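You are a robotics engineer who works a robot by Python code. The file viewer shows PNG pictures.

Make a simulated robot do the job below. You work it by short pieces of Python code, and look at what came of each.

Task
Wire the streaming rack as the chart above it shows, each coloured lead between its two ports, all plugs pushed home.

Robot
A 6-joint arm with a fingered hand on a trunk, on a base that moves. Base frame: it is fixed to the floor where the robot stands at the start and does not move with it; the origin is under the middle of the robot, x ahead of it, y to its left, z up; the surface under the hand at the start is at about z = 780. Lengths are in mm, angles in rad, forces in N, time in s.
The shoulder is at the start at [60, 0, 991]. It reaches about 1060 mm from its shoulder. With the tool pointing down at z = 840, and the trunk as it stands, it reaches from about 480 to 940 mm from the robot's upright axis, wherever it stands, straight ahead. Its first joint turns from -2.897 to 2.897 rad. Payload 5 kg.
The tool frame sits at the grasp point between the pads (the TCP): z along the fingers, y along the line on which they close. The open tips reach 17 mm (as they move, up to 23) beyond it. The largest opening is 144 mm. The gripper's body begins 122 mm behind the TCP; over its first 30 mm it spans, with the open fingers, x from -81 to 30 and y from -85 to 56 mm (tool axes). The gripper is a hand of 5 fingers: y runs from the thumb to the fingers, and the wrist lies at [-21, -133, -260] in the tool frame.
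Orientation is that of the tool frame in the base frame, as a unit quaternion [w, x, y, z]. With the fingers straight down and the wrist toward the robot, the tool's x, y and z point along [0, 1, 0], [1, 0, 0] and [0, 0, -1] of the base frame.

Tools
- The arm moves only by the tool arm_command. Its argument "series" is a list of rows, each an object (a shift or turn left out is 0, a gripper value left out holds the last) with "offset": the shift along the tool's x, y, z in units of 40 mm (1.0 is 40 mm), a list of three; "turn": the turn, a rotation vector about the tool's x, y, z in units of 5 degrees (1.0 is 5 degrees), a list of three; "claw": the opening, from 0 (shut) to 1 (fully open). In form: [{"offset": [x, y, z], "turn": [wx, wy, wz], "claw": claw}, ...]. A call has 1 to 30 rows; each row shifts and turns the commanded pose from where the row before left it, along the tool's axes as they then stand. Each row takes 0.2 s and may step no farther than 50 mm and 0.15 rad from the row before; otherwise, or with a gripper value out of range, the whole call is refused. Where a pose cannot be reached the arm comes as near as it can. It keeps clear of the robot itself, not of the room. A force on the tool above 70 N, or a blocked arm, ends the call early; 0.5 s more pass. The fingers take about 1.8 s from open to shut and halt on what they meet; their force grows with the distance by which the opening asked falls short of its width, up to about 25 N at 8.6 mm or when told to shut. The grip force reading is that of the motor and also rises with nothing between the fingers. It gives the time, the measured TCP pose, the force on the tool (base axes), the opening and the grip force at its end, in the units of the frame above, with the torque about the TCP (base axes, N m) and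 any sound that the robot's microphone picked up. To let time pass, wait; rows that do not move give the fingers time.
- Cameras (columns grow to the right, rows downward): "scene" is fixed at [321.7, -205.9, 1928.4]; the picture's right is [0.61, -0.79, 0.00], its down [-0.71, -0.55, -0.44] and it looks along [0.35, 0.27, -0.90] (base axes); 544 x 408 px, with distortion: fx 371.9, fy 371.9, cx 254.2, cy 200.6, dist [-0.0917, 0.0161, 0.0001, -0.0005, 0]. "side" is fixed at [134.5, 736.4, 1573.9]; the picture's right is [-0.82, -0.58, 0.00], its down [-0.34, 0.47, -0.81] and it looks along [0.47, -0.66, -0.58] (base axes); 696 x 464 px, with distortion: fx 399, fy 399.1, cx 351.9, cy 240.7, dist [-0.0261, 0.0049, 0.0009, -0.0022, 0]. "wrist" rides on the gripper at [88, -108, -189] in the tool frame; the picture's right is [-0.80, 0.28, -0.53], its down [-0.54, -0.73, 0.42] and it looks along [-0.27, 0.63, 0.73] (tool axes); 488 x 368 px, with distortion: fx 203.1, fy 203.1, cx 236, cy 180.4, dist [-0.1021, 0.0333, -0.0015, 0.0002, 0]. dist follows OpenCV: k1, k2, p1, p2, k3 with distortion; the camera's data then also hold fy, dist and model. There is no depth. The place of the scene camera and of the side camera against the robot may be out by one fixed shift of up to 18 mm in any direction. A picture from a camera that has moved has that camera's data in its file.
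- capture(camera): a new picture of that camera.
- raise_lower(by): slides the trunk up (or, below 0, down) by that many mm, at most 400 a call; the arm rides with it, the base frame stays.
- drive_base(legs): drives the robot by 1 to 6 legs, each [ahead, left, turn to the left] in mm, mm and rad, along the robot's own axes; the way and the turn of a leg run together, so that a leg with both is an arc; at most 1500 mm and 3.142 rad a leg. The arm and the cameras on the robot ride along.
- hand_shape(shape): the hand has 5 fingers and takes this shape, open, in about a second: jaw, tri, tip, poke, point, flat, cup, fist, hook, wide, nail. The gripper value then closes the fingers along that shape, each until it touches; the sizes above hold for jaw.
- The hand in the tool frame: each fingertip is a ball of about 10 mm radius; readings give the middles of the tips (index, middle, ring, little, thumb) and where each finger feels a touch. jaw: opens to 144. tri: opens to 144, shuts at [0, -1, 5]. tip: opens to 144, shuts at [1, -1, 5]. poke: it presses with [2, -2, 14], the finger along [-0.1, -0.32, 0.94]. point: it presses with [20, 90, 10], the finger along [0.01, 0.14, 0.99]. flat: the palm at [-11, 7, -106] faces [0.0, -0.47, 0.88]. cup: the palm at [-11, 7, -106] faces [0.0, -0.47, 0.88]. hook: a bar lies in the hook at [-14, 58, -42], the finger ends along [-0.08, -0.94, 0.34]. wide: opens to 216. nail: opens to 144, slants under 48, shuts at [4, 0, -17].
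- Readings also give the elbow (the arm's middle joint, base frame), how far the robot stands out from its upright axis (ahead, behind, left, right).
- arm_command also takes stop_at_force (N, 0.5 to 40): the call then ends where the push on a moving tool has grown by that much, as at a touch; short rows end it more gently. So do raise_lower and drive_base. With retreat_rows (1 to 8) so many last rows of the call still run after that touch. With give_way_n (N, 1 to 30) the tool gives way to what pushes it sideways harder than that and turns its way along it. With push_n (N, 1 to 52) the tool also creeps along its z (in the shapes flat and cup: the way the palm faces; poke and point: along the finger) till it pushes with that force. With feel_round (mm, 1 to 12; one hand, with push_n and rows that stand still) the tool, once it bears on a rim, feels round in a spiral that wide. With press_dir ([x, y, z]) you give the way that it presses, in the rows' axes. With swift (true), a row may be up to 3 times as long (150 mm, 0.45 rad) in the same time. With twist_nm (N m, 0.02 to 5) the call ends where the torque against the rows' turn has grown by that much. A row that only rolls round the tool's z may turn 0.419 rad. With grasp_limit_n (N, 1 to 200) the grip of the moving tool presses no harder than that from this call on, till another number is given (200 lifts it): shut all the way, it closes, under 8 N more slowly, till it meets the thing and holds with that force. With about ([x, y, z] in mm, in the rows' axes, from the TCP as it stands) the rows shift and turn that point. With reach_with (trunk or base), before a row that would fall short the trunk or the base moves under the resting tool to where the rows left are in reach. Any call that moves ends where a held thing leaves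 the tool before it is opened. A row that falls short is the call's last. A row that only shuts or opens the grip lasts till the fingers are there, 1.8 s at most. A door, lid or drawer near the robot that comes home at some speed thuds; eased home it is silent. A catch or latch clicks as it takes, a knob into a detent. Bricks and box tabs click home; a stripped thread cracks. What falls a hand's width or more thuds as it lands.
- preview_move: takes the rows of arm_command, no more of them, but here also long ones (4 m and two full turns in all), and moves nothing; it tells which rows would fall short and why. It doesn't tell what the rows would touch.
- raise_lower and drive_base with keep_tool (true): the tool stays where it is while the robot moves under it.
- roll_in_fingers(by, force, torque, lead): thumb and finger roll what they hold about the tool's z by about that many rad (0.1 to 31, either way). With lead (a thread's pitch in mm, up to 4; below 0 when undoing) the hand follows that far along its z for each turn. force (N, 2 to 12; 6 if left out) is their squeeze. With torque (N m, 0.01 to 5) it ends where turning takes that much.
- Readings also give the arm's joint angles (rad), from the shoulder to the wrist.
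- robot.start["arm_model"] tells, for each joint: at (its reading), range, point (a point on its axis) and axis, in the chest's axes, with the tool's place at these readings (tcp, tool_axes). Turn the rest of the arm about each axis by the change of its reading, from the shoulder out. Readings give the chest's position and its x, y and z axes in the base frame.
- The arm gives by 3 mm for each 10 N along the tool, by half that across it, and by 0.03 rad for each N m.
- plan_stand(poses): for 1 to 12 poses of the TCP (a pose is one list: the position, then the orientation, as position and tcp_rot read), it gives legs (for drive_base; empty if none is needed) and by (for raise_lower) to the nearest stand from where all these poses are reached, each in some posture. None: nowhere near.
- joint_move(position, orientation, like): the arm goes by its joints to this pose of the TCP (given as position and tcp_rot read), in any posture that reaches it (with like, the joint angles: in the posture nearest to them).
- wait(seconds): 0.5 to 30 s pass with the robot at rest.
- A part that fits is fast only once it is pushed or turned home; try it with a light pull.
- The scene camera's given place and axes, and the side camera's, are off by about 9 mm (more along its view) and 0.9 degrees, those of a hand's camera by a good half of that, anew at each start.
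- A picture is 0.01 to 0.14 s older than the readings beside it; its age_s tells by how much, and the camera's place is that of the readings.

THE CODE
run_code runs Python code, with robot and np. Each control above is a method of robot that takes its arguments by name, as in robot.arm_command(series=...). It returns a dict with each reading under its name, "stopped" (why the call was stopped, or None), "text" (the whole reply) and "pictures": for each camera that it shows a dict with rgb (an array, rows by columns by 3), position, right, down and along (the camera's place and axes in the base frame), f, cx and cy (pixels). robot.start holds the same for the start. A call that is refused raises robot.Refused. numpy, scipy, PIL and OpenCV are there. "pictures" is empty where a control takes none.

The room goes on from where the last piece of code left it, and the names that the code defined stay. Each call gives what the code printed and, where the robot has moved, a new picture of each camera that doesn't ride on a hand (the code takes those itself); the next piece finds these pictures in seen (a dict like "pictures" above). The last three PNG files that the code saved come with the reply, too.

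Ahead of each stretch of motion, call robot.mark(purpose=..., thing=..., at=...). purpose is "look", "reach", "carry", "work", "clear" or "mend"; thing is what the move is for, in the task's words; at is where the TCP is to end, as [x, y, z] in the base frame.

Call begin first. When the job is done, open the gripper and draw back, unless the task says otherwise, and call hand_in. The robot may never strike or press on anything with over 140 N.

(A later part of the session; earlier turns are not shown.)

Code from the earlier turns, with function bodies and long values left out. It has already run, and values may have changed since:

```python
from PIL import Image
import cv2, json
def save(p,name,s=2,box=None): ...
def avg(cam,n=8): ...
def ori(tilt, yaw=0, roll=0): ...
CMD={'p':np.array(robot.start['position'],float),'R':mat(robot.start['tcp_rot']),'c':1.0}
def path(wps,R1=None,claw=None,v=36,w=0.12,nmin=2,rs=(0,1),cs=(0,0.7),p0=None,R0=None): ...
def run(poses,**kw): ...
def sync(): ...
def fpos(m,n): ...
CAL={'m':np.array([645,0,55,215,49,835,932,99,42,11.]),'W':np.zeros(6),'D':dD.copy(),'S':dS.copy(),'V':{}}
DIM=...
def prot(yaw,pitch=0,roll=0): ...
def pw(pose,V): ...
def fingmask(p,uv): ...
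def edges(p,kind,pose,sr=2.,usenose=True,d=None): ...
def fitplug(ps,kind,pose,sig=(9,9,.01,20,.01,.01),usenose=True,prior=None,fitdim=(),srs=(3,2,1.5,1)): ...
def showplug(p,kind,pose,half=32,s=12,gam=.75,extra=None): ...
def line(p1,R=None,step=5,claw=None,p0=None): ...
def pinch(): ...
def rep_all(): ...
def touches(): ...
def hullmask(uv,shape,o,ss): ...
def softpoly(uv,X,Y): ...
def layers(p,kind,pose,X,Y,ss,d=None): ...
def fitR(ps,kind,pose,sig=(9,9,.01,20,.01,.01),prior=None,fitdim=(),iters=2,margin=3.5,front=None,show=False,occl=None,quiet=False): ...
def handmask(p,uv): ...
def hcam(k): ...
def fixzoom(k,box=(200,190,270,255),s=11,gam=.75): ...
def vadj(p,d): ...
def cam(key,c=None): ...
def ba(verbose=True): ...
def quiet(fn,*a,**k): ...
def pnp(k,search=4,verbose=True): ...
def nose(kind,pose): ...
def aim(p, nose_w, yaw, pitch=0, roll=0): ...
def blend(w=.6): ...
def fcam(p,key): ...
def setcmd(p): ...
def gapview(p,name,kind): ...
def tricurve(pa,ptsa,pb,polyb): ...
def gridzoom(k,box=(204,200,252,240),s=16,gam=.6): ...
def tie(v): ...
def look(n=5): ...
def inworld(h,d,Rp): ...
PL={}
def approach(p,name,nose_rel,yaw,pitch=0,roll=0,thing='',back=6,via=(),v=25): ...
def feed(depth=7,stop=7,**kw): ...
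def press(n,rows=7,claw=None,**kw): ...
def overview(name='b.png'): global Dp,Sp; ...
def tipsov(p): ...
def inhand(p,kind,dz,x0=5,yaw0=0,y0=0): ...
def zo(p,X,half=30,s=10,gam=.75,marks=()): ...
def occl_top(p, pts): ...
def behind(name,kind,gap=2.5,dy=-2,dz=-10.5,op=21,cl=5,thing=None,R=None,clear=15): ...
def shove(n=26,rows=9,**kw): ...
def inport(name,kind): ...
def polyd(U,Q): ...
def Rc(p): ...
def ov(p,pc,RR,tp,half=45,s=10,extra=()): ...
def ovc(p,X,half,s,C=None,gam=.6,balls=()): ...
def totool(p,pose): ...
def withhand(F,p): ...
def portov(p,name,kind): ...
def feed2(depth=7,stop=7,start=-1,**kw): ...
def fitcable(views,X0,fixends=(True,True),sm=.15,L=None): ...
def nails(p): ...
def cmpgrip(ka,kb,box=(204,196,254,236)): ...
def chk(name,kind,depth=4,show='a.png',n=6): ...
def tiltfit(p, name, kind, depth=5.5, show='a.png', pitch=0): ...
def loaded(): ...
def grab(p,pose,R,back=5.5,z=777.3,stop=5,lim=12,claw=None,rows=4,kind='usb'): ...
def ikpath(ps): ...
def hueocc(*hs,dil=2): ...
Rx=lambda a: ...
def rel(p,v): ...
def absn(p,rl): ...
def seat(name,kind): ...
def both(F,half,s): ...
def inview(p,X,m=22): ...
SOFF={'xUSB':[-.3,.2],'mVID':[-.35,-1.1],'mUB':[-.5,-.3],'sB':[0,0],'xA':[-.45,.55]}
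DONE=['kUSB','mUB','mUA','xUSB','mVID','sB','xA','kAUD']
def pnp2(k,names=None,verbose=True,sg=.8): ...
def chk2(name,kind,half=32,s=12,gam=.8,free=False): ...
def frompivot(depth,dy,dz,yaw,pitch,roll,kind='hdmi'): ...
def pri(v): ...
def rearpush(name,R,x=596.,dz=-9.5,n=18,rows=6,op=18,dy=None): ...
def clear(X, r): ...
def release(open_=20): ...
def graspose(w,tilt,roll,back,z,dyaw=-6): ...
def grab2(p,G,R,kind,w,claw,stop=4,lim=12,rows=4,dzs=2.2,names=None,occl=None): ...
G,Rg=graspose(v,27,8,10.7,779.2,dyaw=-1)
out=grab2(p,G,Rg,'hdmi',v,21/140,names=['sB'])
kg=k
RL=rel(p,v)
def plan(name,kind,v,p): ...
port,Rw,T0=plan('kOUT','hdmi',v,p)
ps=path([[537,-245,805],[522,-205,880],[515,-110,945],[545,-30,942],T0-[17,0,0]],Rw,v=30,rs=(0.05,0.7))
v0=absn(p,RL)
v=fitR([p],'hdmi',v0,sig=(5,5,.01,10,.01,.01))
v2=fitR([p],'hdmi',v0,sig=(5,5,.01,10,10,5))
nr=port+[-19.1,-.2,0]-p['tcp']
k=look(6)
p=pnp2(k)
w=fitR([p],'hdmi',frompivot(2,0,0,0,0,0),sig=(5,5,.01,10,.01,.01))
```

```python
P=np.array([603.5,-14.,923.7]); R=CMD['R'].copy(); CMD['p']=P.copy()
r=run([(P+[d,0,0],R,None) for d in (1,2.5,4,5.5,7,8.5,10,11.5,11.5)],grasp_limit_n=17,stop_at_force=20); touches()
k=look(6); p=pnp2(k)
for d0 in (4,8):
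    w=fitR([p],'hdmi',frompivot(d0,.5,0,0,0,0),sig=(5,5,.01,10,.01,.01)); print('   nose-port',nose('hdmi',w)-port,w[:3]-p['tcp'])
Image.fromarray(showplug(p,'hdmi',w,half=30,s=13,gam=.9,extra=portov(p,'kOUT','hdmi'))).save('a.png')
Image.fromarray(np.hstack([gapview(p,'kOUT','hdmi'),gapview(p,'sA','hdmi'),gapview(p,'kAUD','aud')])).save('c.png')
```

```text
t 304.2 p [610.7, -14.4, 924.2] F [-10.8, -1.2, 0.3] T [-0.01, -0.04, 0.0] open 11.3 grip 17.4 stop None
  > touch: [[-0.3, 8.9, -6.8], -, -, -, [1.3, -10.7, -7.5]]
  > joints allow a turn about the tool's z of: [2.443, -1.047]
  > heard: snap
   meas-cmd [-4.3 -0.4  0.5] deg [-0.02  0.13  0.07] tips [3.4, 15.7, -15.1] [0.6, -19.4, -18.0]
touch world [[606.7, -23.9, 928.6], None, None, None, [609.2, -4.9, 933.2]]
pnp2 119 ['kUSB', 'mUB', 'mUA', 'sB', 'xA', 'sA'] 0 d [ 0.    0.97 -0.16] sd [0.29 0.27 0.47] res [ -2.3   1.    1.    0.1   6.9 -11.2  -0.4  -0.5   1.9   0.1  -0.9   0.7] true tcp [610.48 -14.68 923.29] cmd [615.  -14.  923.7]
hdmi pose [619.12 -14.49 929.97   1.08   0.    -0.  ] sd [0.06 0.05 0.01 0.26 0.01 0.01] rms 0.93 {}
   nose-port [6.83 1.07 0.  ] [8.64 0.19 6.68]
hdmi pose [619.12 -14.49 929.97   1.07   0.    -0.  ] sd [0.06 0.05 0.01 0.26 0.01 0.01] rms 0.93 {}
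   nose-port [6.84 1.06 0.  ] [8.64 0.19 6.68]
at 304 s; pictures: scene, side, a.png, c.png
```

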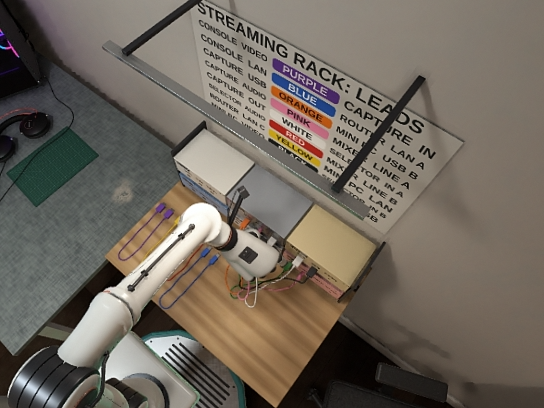

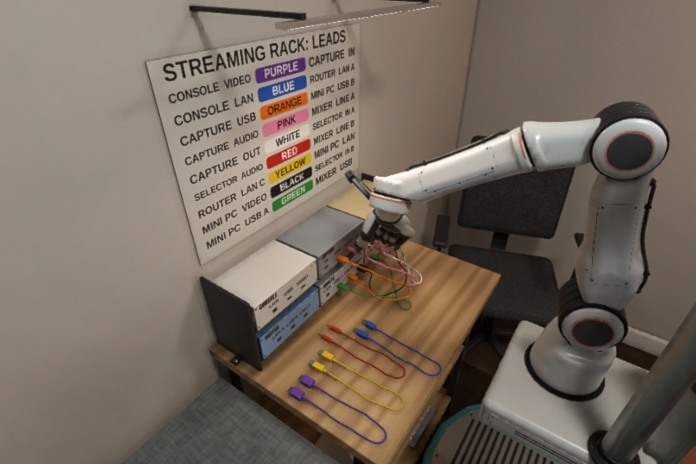

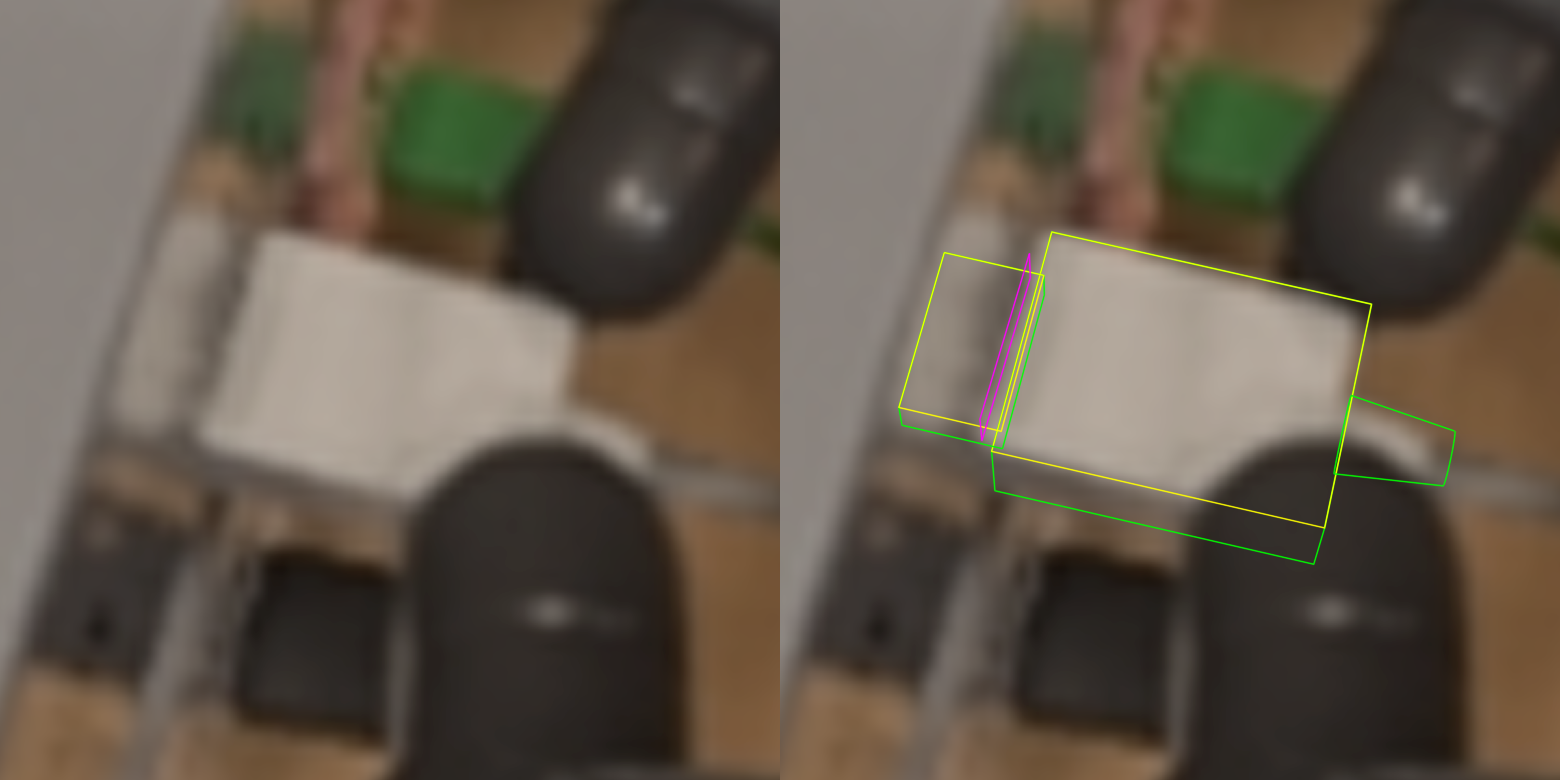

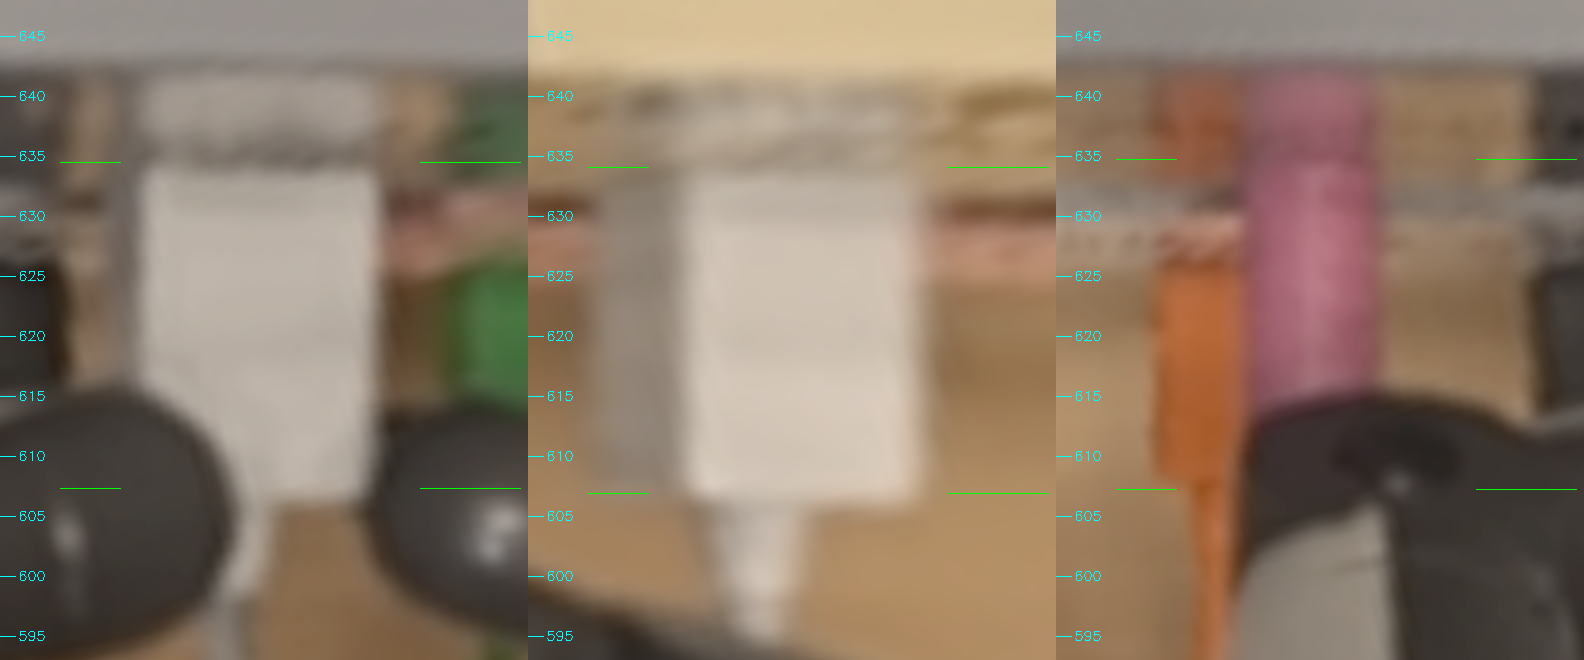

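```python
DONE.append('kOUT'); SOFF['kOUT']=[-.5,.5]
P=CMD['p'].copy(); R=CMD['R'].copy()
r=run([(P+[1.5,0,0],R,None),(P+[3,0,0],R,None)],grasp_limit_n=19); touches()
Q=np.array([613.,-14,923.7])
robot.mark(purpose='clear',thing='white lead, second plug',at=[600.,-14.,940.])
r=run([(Q+[-1,0,0],R,18/140),(Q+[-3,0,0],R,21/140),(Q+[-6,0,4],R,21/140)],grasp_limit_n=12)
Sp=fcam(avg('scene',8),'S'); Dp=fcam(avg('side',8),'D')
for F in (Sp,Dp): F['tcp'],F['R'],F['tips']=p['tcp'],p['R'],p['tips']
w1=fitR([Dp],'aud',[573,218,785.8,0,0,0],margin=1.5); w2=fitR([Dp],'aud',[573,181,785.8,0,0,0],margin=1.5)
PL['thing']='red lead, first plug'
G,Rg=graspose(np.array([573,218,785.8,0,0,0]),29,-2,5.5,797,dyaw=-25); print(G)
P=CMD['p'].copy()
ps=path([P+[-12,3,22],[575,60,965],[565,170,925],[567,212,850],G],Rg,claw=20/140,v=38,rs=(0.1,.8))
print(len(ps)); ikpath(ps)
print([ (round(clear(a+b@[88,-108,-189],22)),round(clear(a+b@[-21,-133,-260],60))) for a,b,c in ps])
robot.mark(purpose='reach',thing=PL['thing'],at=[float(x) for x in G])
r=run(ps); touches()
k=look(6); p=pnp2(k)
v=fitR([p],'aud',[573,218,785.8,0,0,0]); v2=fitR([p],'aud',[573,181,785.8,0,0,0])
Image.fromarray(showplug(p,'aud',v,half=40,s=10)).save('a.png'); save(p,'c.png',2); print(nails(p)); overview()
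```

```text
t 305.1 p [614.4, -14.9, 924.4] F [-8.3, -1.7, 3.1] T [-0.03, -0.03, 0.01] open 11.4 grip 19.1 stop None
  > touch: [[-1.1, 9.0, -7.2], -, -, -, [-1.8, -11.4, -7.2]]
  > joints allow a turn about the tool's z of: [2.443, -1.047]
   meas-cmd [-3.6 -0.9  0.7] deg [-0.12 -0.18 -0.09] tips [5.4, 15.0, -15.7] [1.3, -19.1, -18.0]
touch world [[609.4, -24.4, 928.7], None, None, None, [610.3, -4.2, 931.8]]
t 306.1 p [608.0, -12.2, 928.0] F [-1.2, 0.6, 0.6] T [0.02, 0.02, 0.0] open 19.6 grip 0.1 stop None
  > joints allow a turn about the tool's z of: [2.443, -1.047]
   meas-cmd [1.  1.8 0.3] deg [-0.01 -0.19 -0.07] tips [4.3, 21.2, -15.1] [2.2, -21.9, -18.2]
aud pose [572.18 218.03 785.8   -1.22  -0.     0.  ] sd [0.16 0.12 0.01 0.38 0.01 0.01] rms 0.74 {}
aud pose [571.89 181.35 785.8   -0.77  -0.    -0.  ] sd [0.17 0.14 0.01 0.4  0.01 0.01] rms 0.76 {}
[567.5  216.87 797.  ]
12
max err 1.3346906916954105e-11
[(160, 193), (180, 215), (189, 224), (190, 223), (181, 213), (165, 196), (143, 174), (111, 143), (74, 113), (42, 96), (24, 89), (19, 87)]
t 309.1 p [567.7, 218.2, 796.7] F [-0.2, -0.2, 0.2] T [0.0, -0.05, 0.01] open 21.9 grip 0.0 stop None
  > joints allow a turn about the tool's z of: [0.524, -2.793]
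   meas-cmd [ 0.2   1.33 -0.3 ] deg [-0.07  0.02  0.12] tips [3.9, 22.6, -15.8] [2.9, -21.9, -18.6]
pnp2 120 ['mUB', 'mUA', 'xUSB', 'mVID', 'xA', 'kOUT'] 8 d [ 0.22 -1.76  0.51] sd [0.11 0.11 0.14] res [-0.3 -1.4  0.3  1.2 -0.8 -0.4 -0.  -0.5  0.9 -0.1 -6.7  2.5  0.4  0.8 -0.2 -0.2  0.6 -0.9  0.1  1.7 -0.4 -0.3 -0.7 -0.7 -0.  -0.2 -0.1 -2.2] true tcp [568.4  217.5  796.91] cmd [567.5  216.87 797.  ]
aud pose [572.12 217.06 785.8    1.8    0.     0.  ] sd [0.05 0.07 0.01 0.24 0.01 0.01] rms 1.26 {}
aud pose [572.22 180.73 785.8   -0.29   0.    -0.  ] sd [0.05 0.03 0.01 0.17 0.01 0.01] rms 1.21 {}
[array([561.97, 203.58, 805.25]), array([572.75, 231.11, 805.36])]
at 309 s; pictures: scene, side, a.png, c.png, b.png
```

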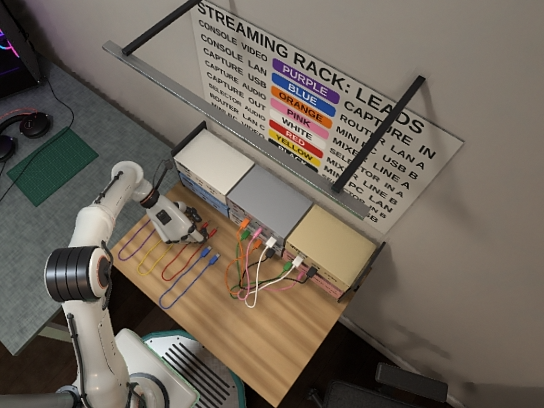

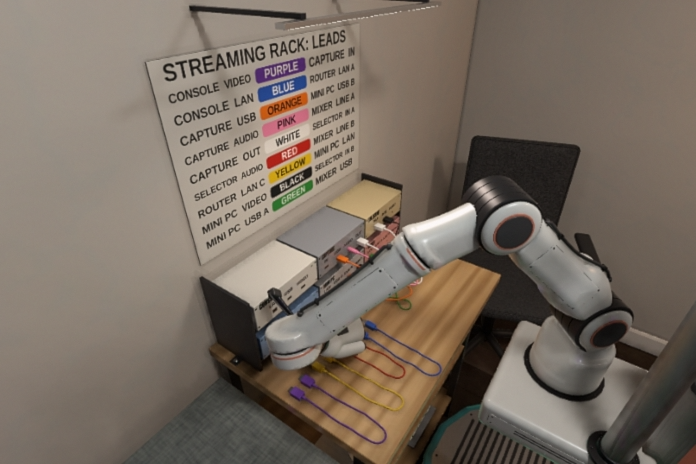

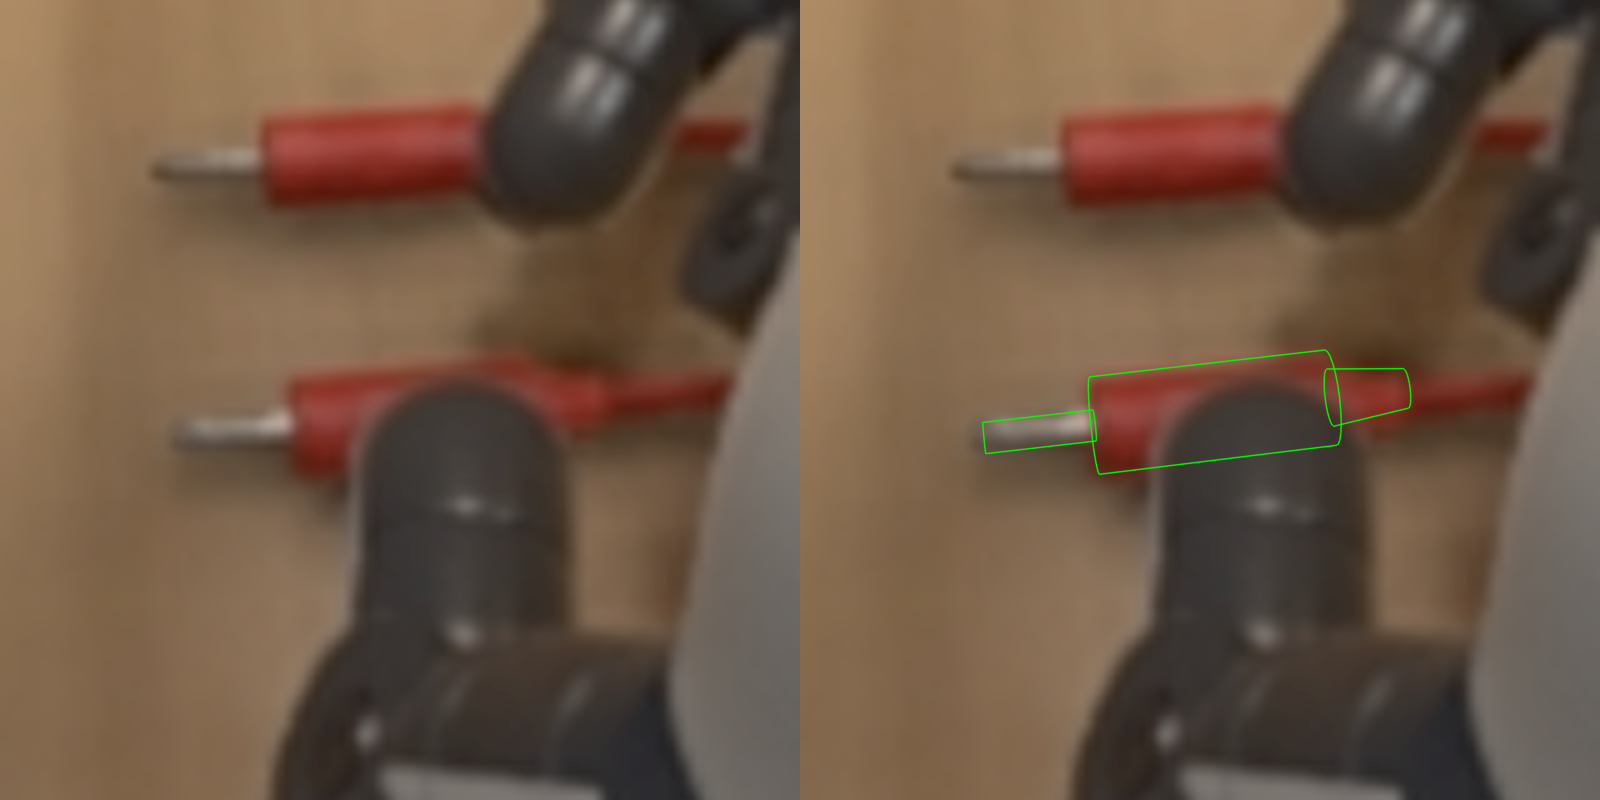

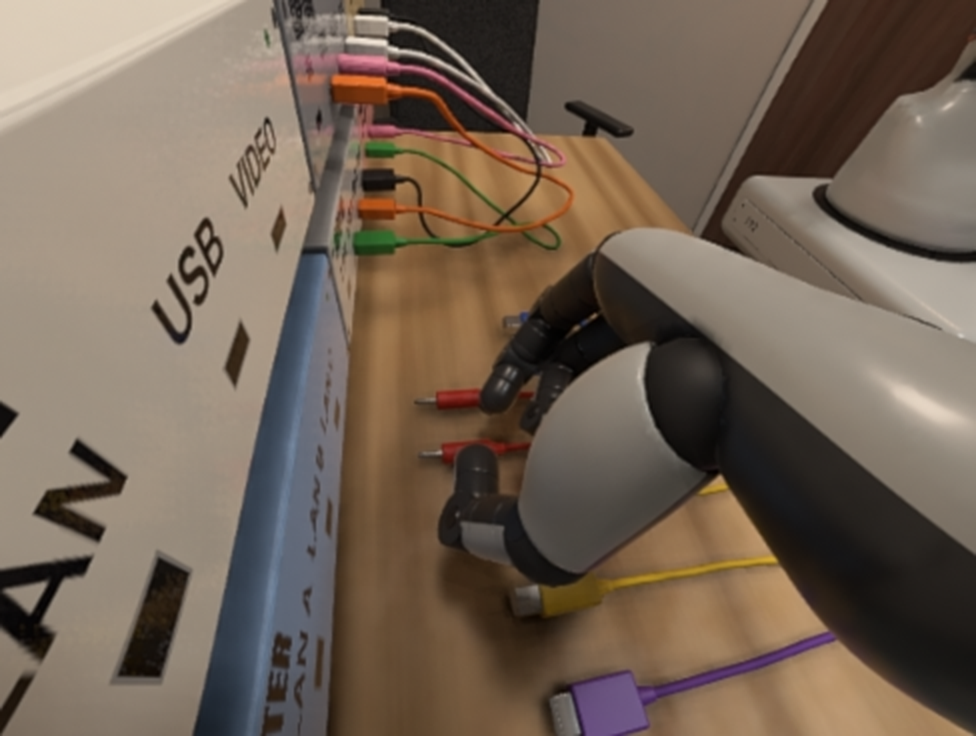

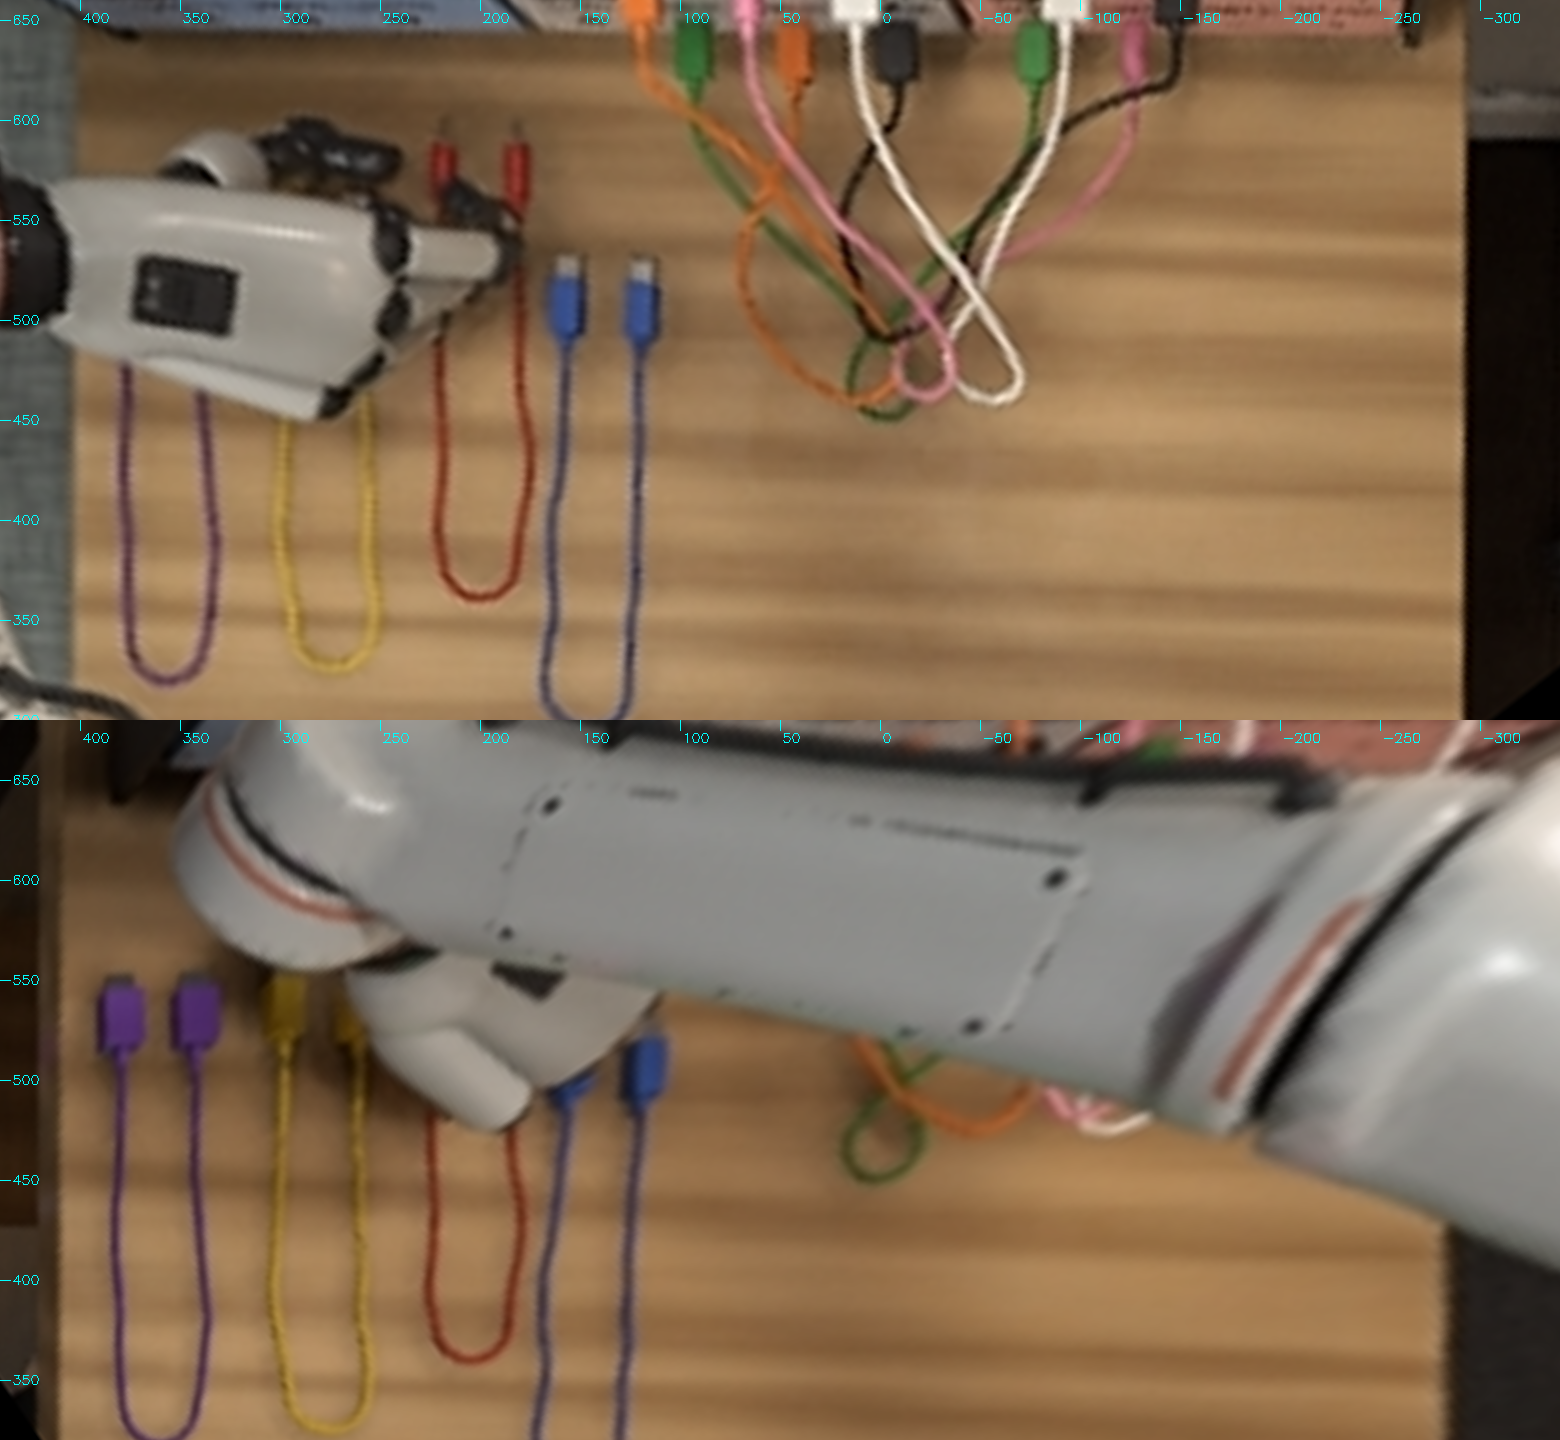

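```python
v=np.array([572.1,217.2,785.8,0.5,0,0])
G,Rg=graspose(v,29,-2,5.0,777.6,dyaw=-25); print(G)
out=grab2(p,G,Rg,'aud',v,18/140)
if out: k,p,v=out; save(p,'c.png',2)
```

```text
[567.11 216.02 777.6 ]
t 310.8 p [566.4, 217.4, 777.3] F [0.0, 1.1, -0.1] T [-0.01, 0.01, -0.03] open 17.8 grip 0.2 stop None
  > joints allow a turn about the tool's z of: [0.524, -2.618]
   meas-cmd [-0.71  1.38 -0.3 ] deg [ 0.18  0.11 -0.3 ] tips [4.1, 20.2, -14.9] [3.3, -21.1, -18.4]
t 312.5 p [566.3, 217.3, 777.5] F [0.0, -0.2, 1.7] T [0.0, 0.02, 0.01] open 2.9 grip 5.2 stop None
  > mean force: [-0.07, -0.17, 0.71]
  > touch: [[1.5, 4.5, -8.9], -, -, -, [3.1, -6.8, -9.2]]
  > joints allow a turn about the tool's z of: [0.524, -2.618]
   meas-cmd [-0.81  1.28 -0.1 ] deg [ 0.13  0.01 -0.19] tips [5.0, 10.4, -14.8] [3.1, -15.3, -17.7]
touch world [[561.7, 214.7, 786.1], None, None, None, [567.6, 224.5, 786.8]]
pnp2 121 ['mUB', 'mUA', 'xUSB', 'mVID', 'xA'] 8 d [ 0.48 -1.21 -0.13] sd [0.11 0.09 0.08] res [-0.1 -1.3  0.4  1.1 -1.4 -0.4  0.3 -0.2  1.4 -0.2 -0.2  0.   0.1  0.3  0.3  0.1 -0.2 -0.1  0.3 -1.3 -0.1 -0.3  0.1 -0.1 -0.2  1.8] true tcp [566.99 216.02 777.76] cmd [567.11 216.02 777.6 ]
aud pose [573.48 216.06 785.8    4.76   0.    -0.  ] sd [0.07 0.08 0.01 0.48 0.01 0.01] rms 2.67 {}
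tcp in plug [-6.47  0.5  -8.04] nails [array([-6.76, -2.96, -0.41]), array([-3.73,  7.64, -0.05])]
at 313 s; pictures: scene, side, a.png, c.png
```

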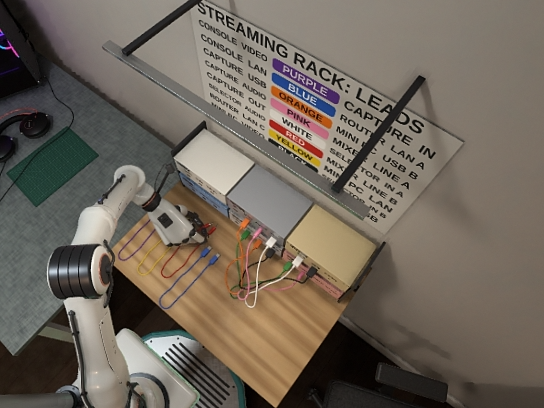

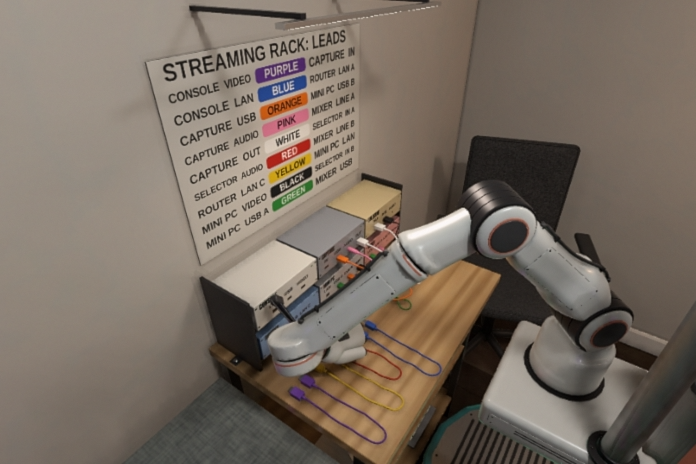

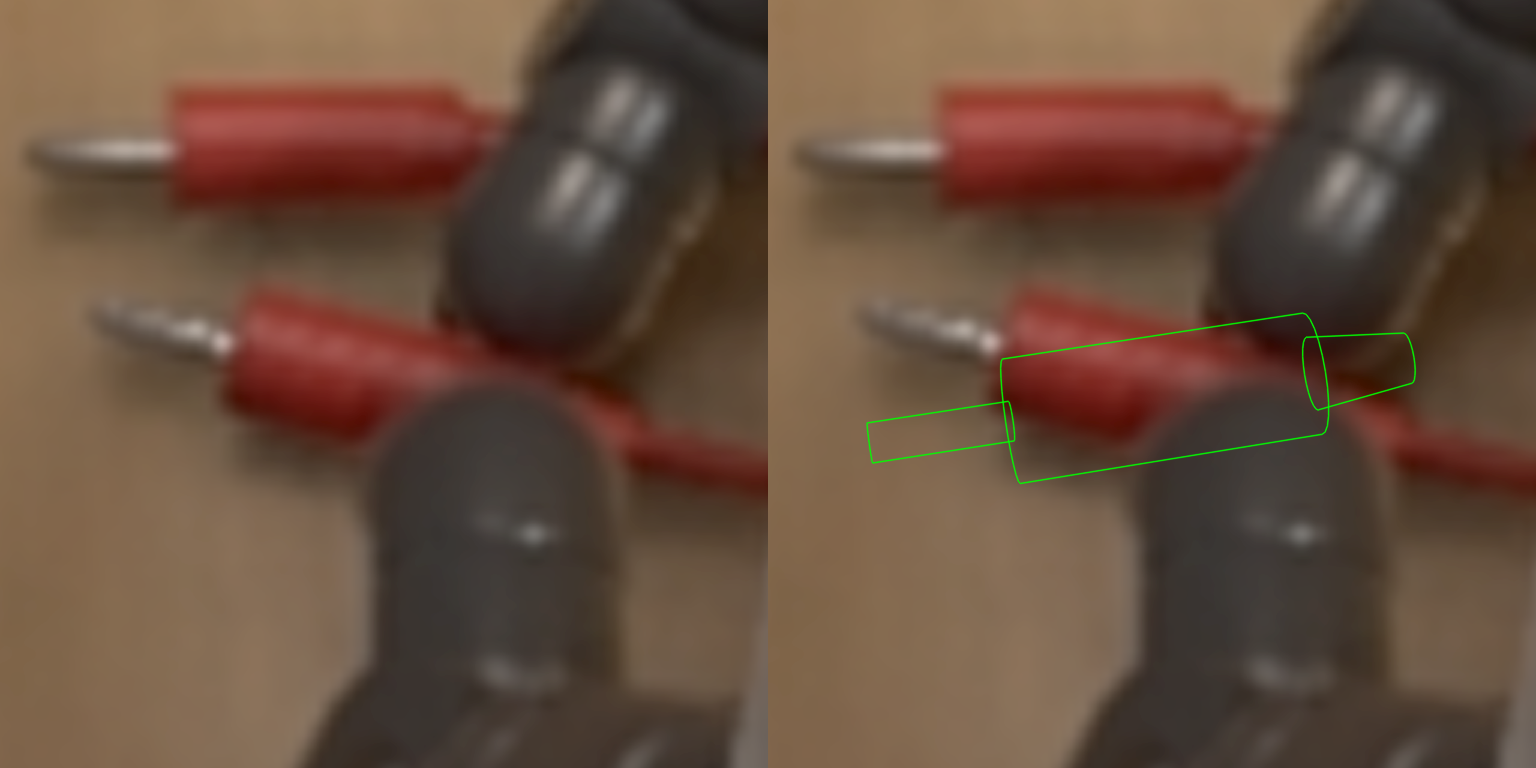

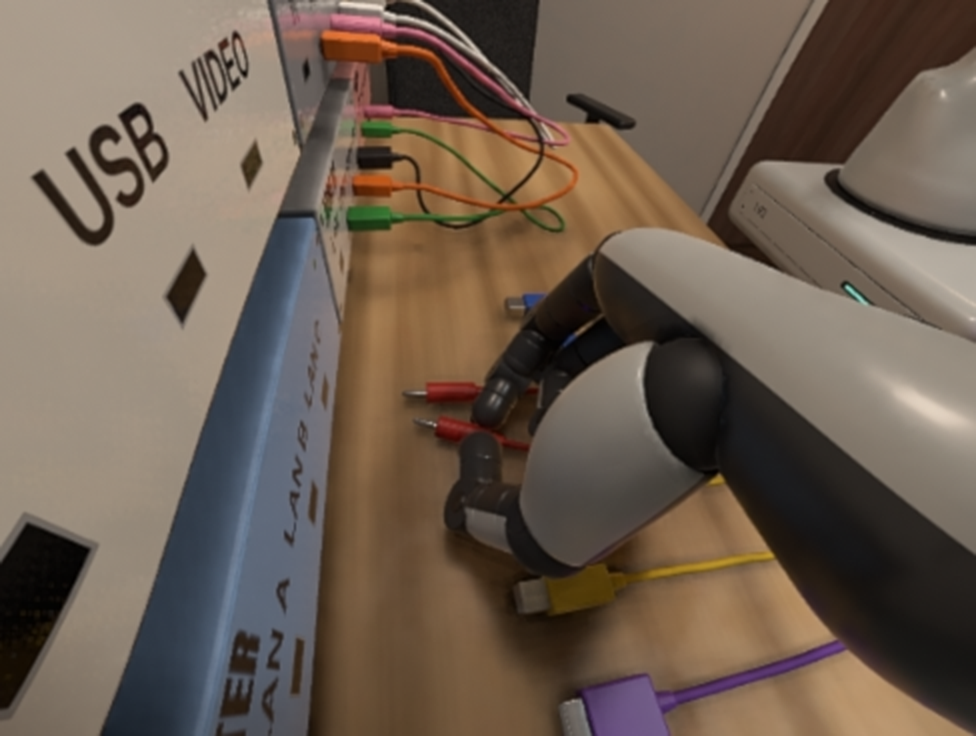

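```python
v=fitR([p],'aud',[573,214,785.8,-19,0,0]); print(prot(v[3]).T@(p['tcp']-v[:3]))
kg=k; RL=rel(p,v); setcmd(p)
R1=ori(29,-6)
robot.mark(purpose='carry',thing='red lead, over the other cords to mixer LINE B',at=[600.,-178.,827.])
ps=path([[565,216,820],[550,208,960],[525,190,1120],[505,170,1170]],R1,v=36,rs=(0.1,.6))
print(len(ps)); ikpath(ps)
r=run(ps); touches()
k=look(4); p=cam(k) if k in CAL['V'] else hcam(k)
cmpgrip(kg,k,box=(200,190,260,236)); save(p,'a.png',2)
Sp=fcam(avg('scene',4),'S'); Dp=fcam(avg('side',4),'D')
Image.fromarray(np.hstack([np.array(Image.fromarray(Sp['rgb']).crop((110,160,310,360)).resize((800,800),Image.LANCZOS)),np.array(Image.fromarray(Dp['rgb']).crop((260,180,480,400)).resize((800,800),Image.LANCZOS))])).save('b.png')
```

```text
aud pose [573.69 215.12 785.8  -22.87   0.    -0.  ] sd [0.04 0.05 0.01 0.21 0.01 0.01] rms 1.64 {}
[-6.52 -1.77 -8.04]
15
max err 2.4160394933804725e-11
t 316.0 p [502.5, 168.9, 1170.1] F [0.2, -0.7, -0.3] T [0.01, 0.0, 0.03] open 2.2 grip 5.1 stop None
  > touch: [[1.4, 3.3, -9.2], -, -, -, [2.2, -6.3, -9.0]]
  > joints allow a turn about the tool's z of: [1.745, -1.92]
   meas-cmd [-2.5 -1.1  0.1] deg [ 0.15 -0.25 -0.12] tips [5.0, 10.4, -14.8] [2.8, -14.6, -16.9]
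touch world [[498.9, 165.9, 1178.8], None, None, None, [500.7, 175.4, 1179.0]]
at 318 s; pictures: scene, side, c.png, a.png, b.png
```

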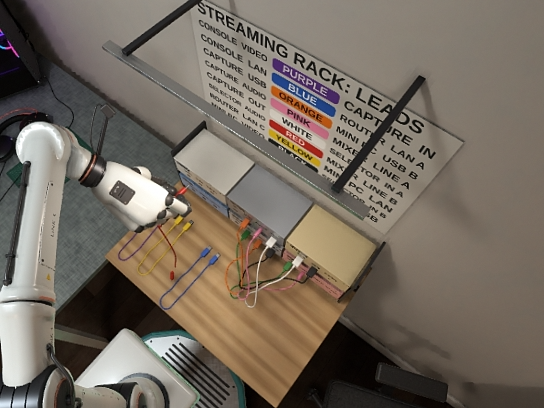

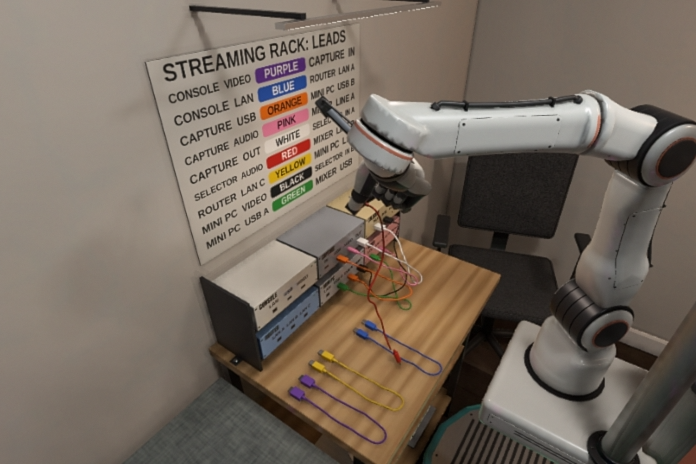

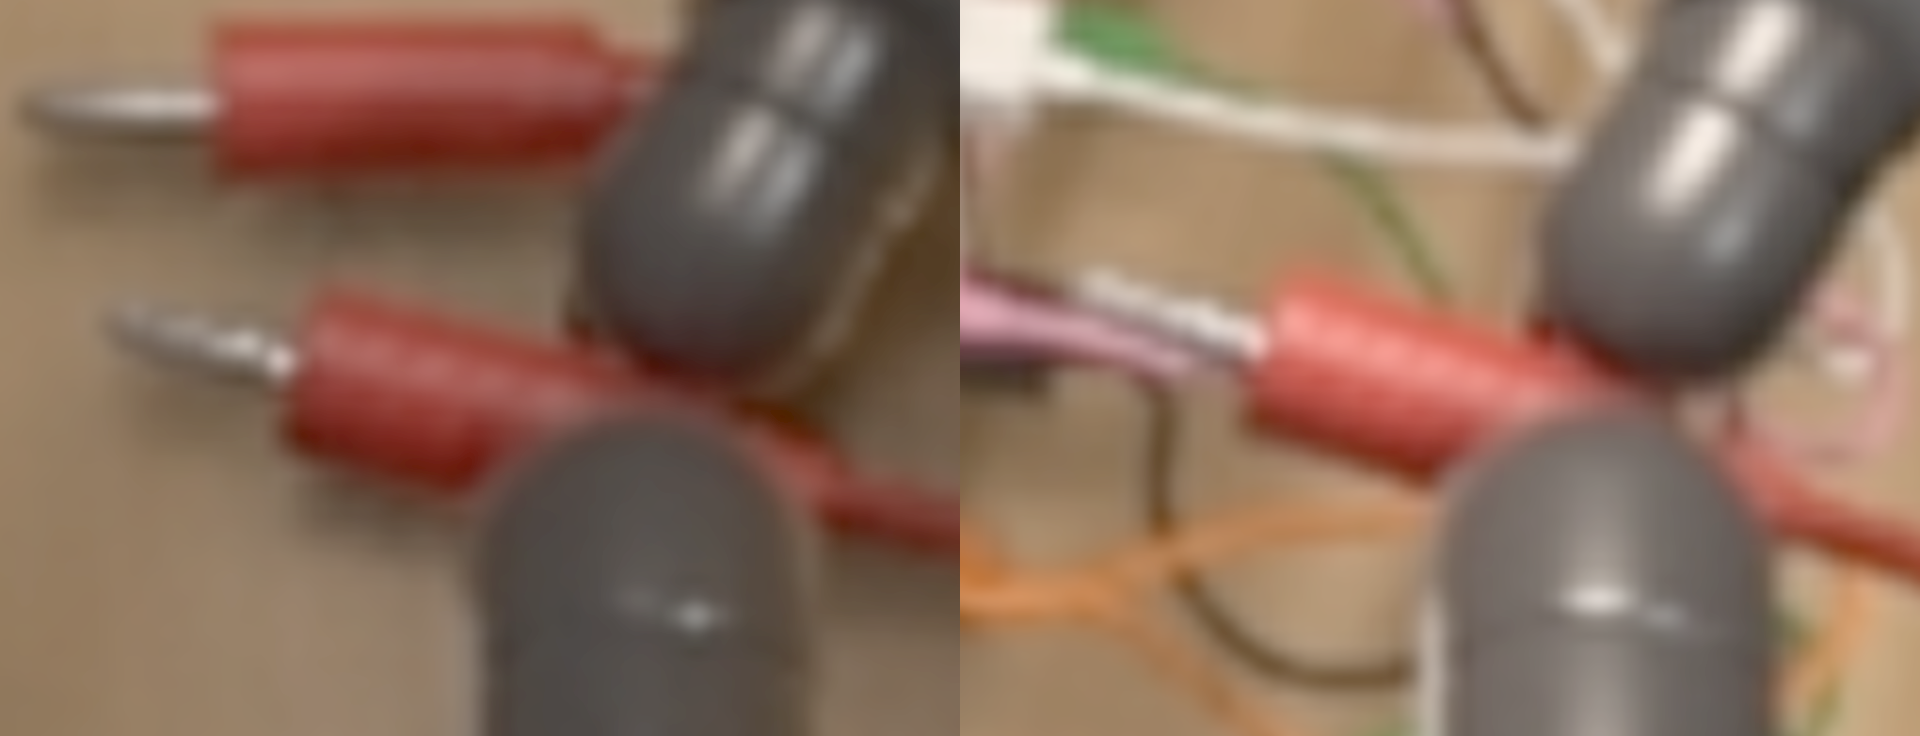

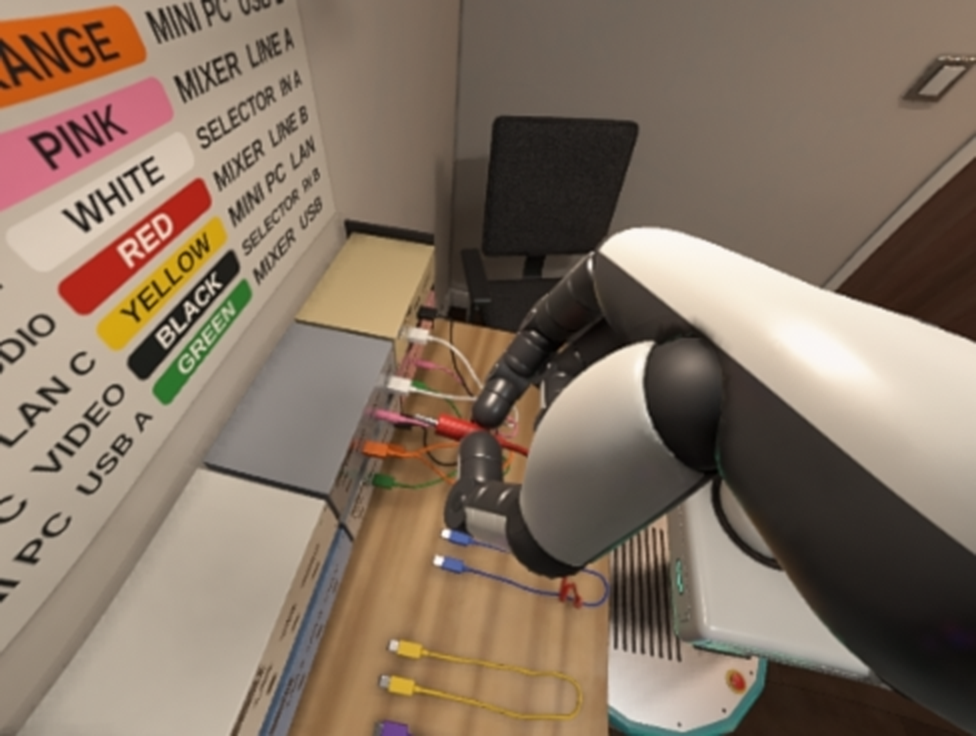

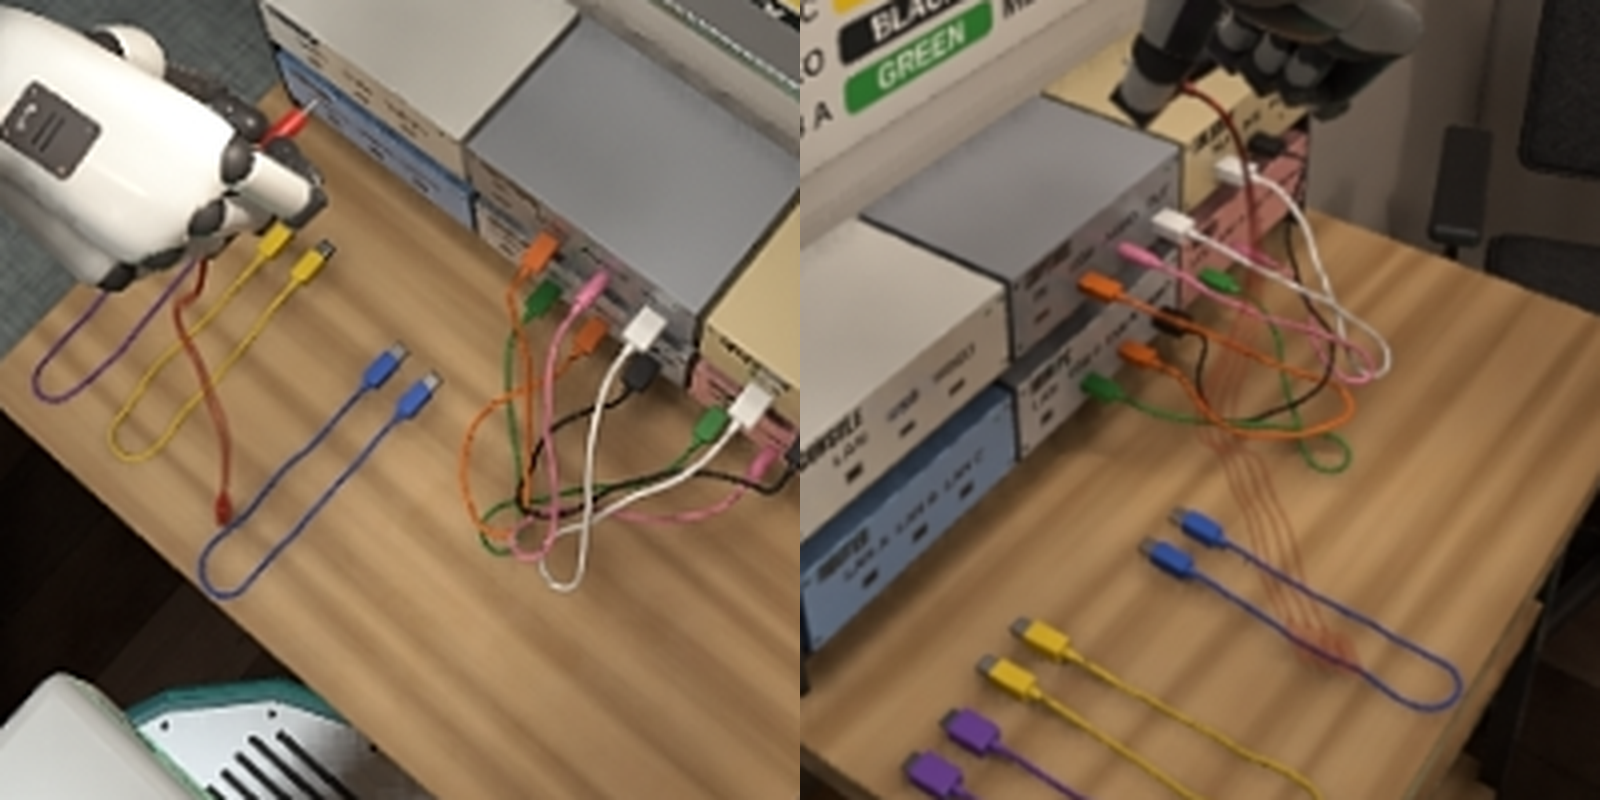

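```python
def ray(c,u):
    K=np.array([[c['f'],0,c['cx']],[0,c.get('fy',c['f']),c['cy']],[0,0,1.]]); n=cv2.undistortPoints(np.array([[u]],float),K,np.array(c['dist'],float))[0,0]
    d=n[0]*np.array(c['right'])+n[1]*np.array(c['down'])+np.array(c['along']); return np.array(c['position'],float),d/np.linalg.norm(d)
def tri(*rs):
    A=sum(np.eye(3)-np.outer(d,d) for o,d in rs); b=sum((np.eye(3)-np.outer(d,d))@o for o,d in rs); X=np.linalg.solve(A,b); return X,[round(float(np.linalg.norm(np.cross(X-o,d))),1) for o,d in rs]
def redblob(F,box):
    I=F['rgb'][box[1]:box[3],box[0]:box[2]].astype(float); s=np.clip(I[...,0]/(I[...,1]+I[...,2]+10)-.95,0,1); s=cv2.GaussianBlur(s,(0,0),1.6); j=np.unravel_index(s.argmax(),s.shape); return [j[1]+box[0],j[0]+box[1]]
out=[]
for i in range(5):
    S1=fcam(avg('scene',1),'S'); D1=fcam(avg('side',1),'D')
    us,ud=redblob(S1,(140,262,220,310)),redblob(D1,(365,335,440,390)); X,e=tri(ray(S1,us),ray(D1,ud)); print(us,ud,X,e)
Image.fromarray(np.hstack([np.array(Image.fromarray(S1['rgb']).crop((110,160,310,360)).resize((800,800),Image.LANCZOS)),np.array(Image.fromarray(D1['rgb']).crop((260,180,480,400)).resize((800,800),Image.LANCZOS))])).save('b.png')
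```

```text
[np.int64(145), np.int64(295)] [np.int64(365), np.int64(340)] [365.25 212.14 880.45] [83.0, 83.0]
[np.int64(155), np.int64(304)] [np.int64(365), np.int64(335)] [372.76 182.55 863.6 ] [92.4, 92.4]
[np.int64(144), np.int64(294)] [np.int64(365), np.int64(335)] [365.89 211.37 895.17] [83.2, 83.2]
[np.int64(144), np.int64(294)] [np.int64(365), np.int64(335)] [365.89 211.37 895.17] [83.2, 83.2]
[np.int64(144), np.int64(294)] [np.int64(365), np.int64(335)] [365.89 211.37 895.17] [83.2, 83.2]
at 321 s; pictures: b.png
```

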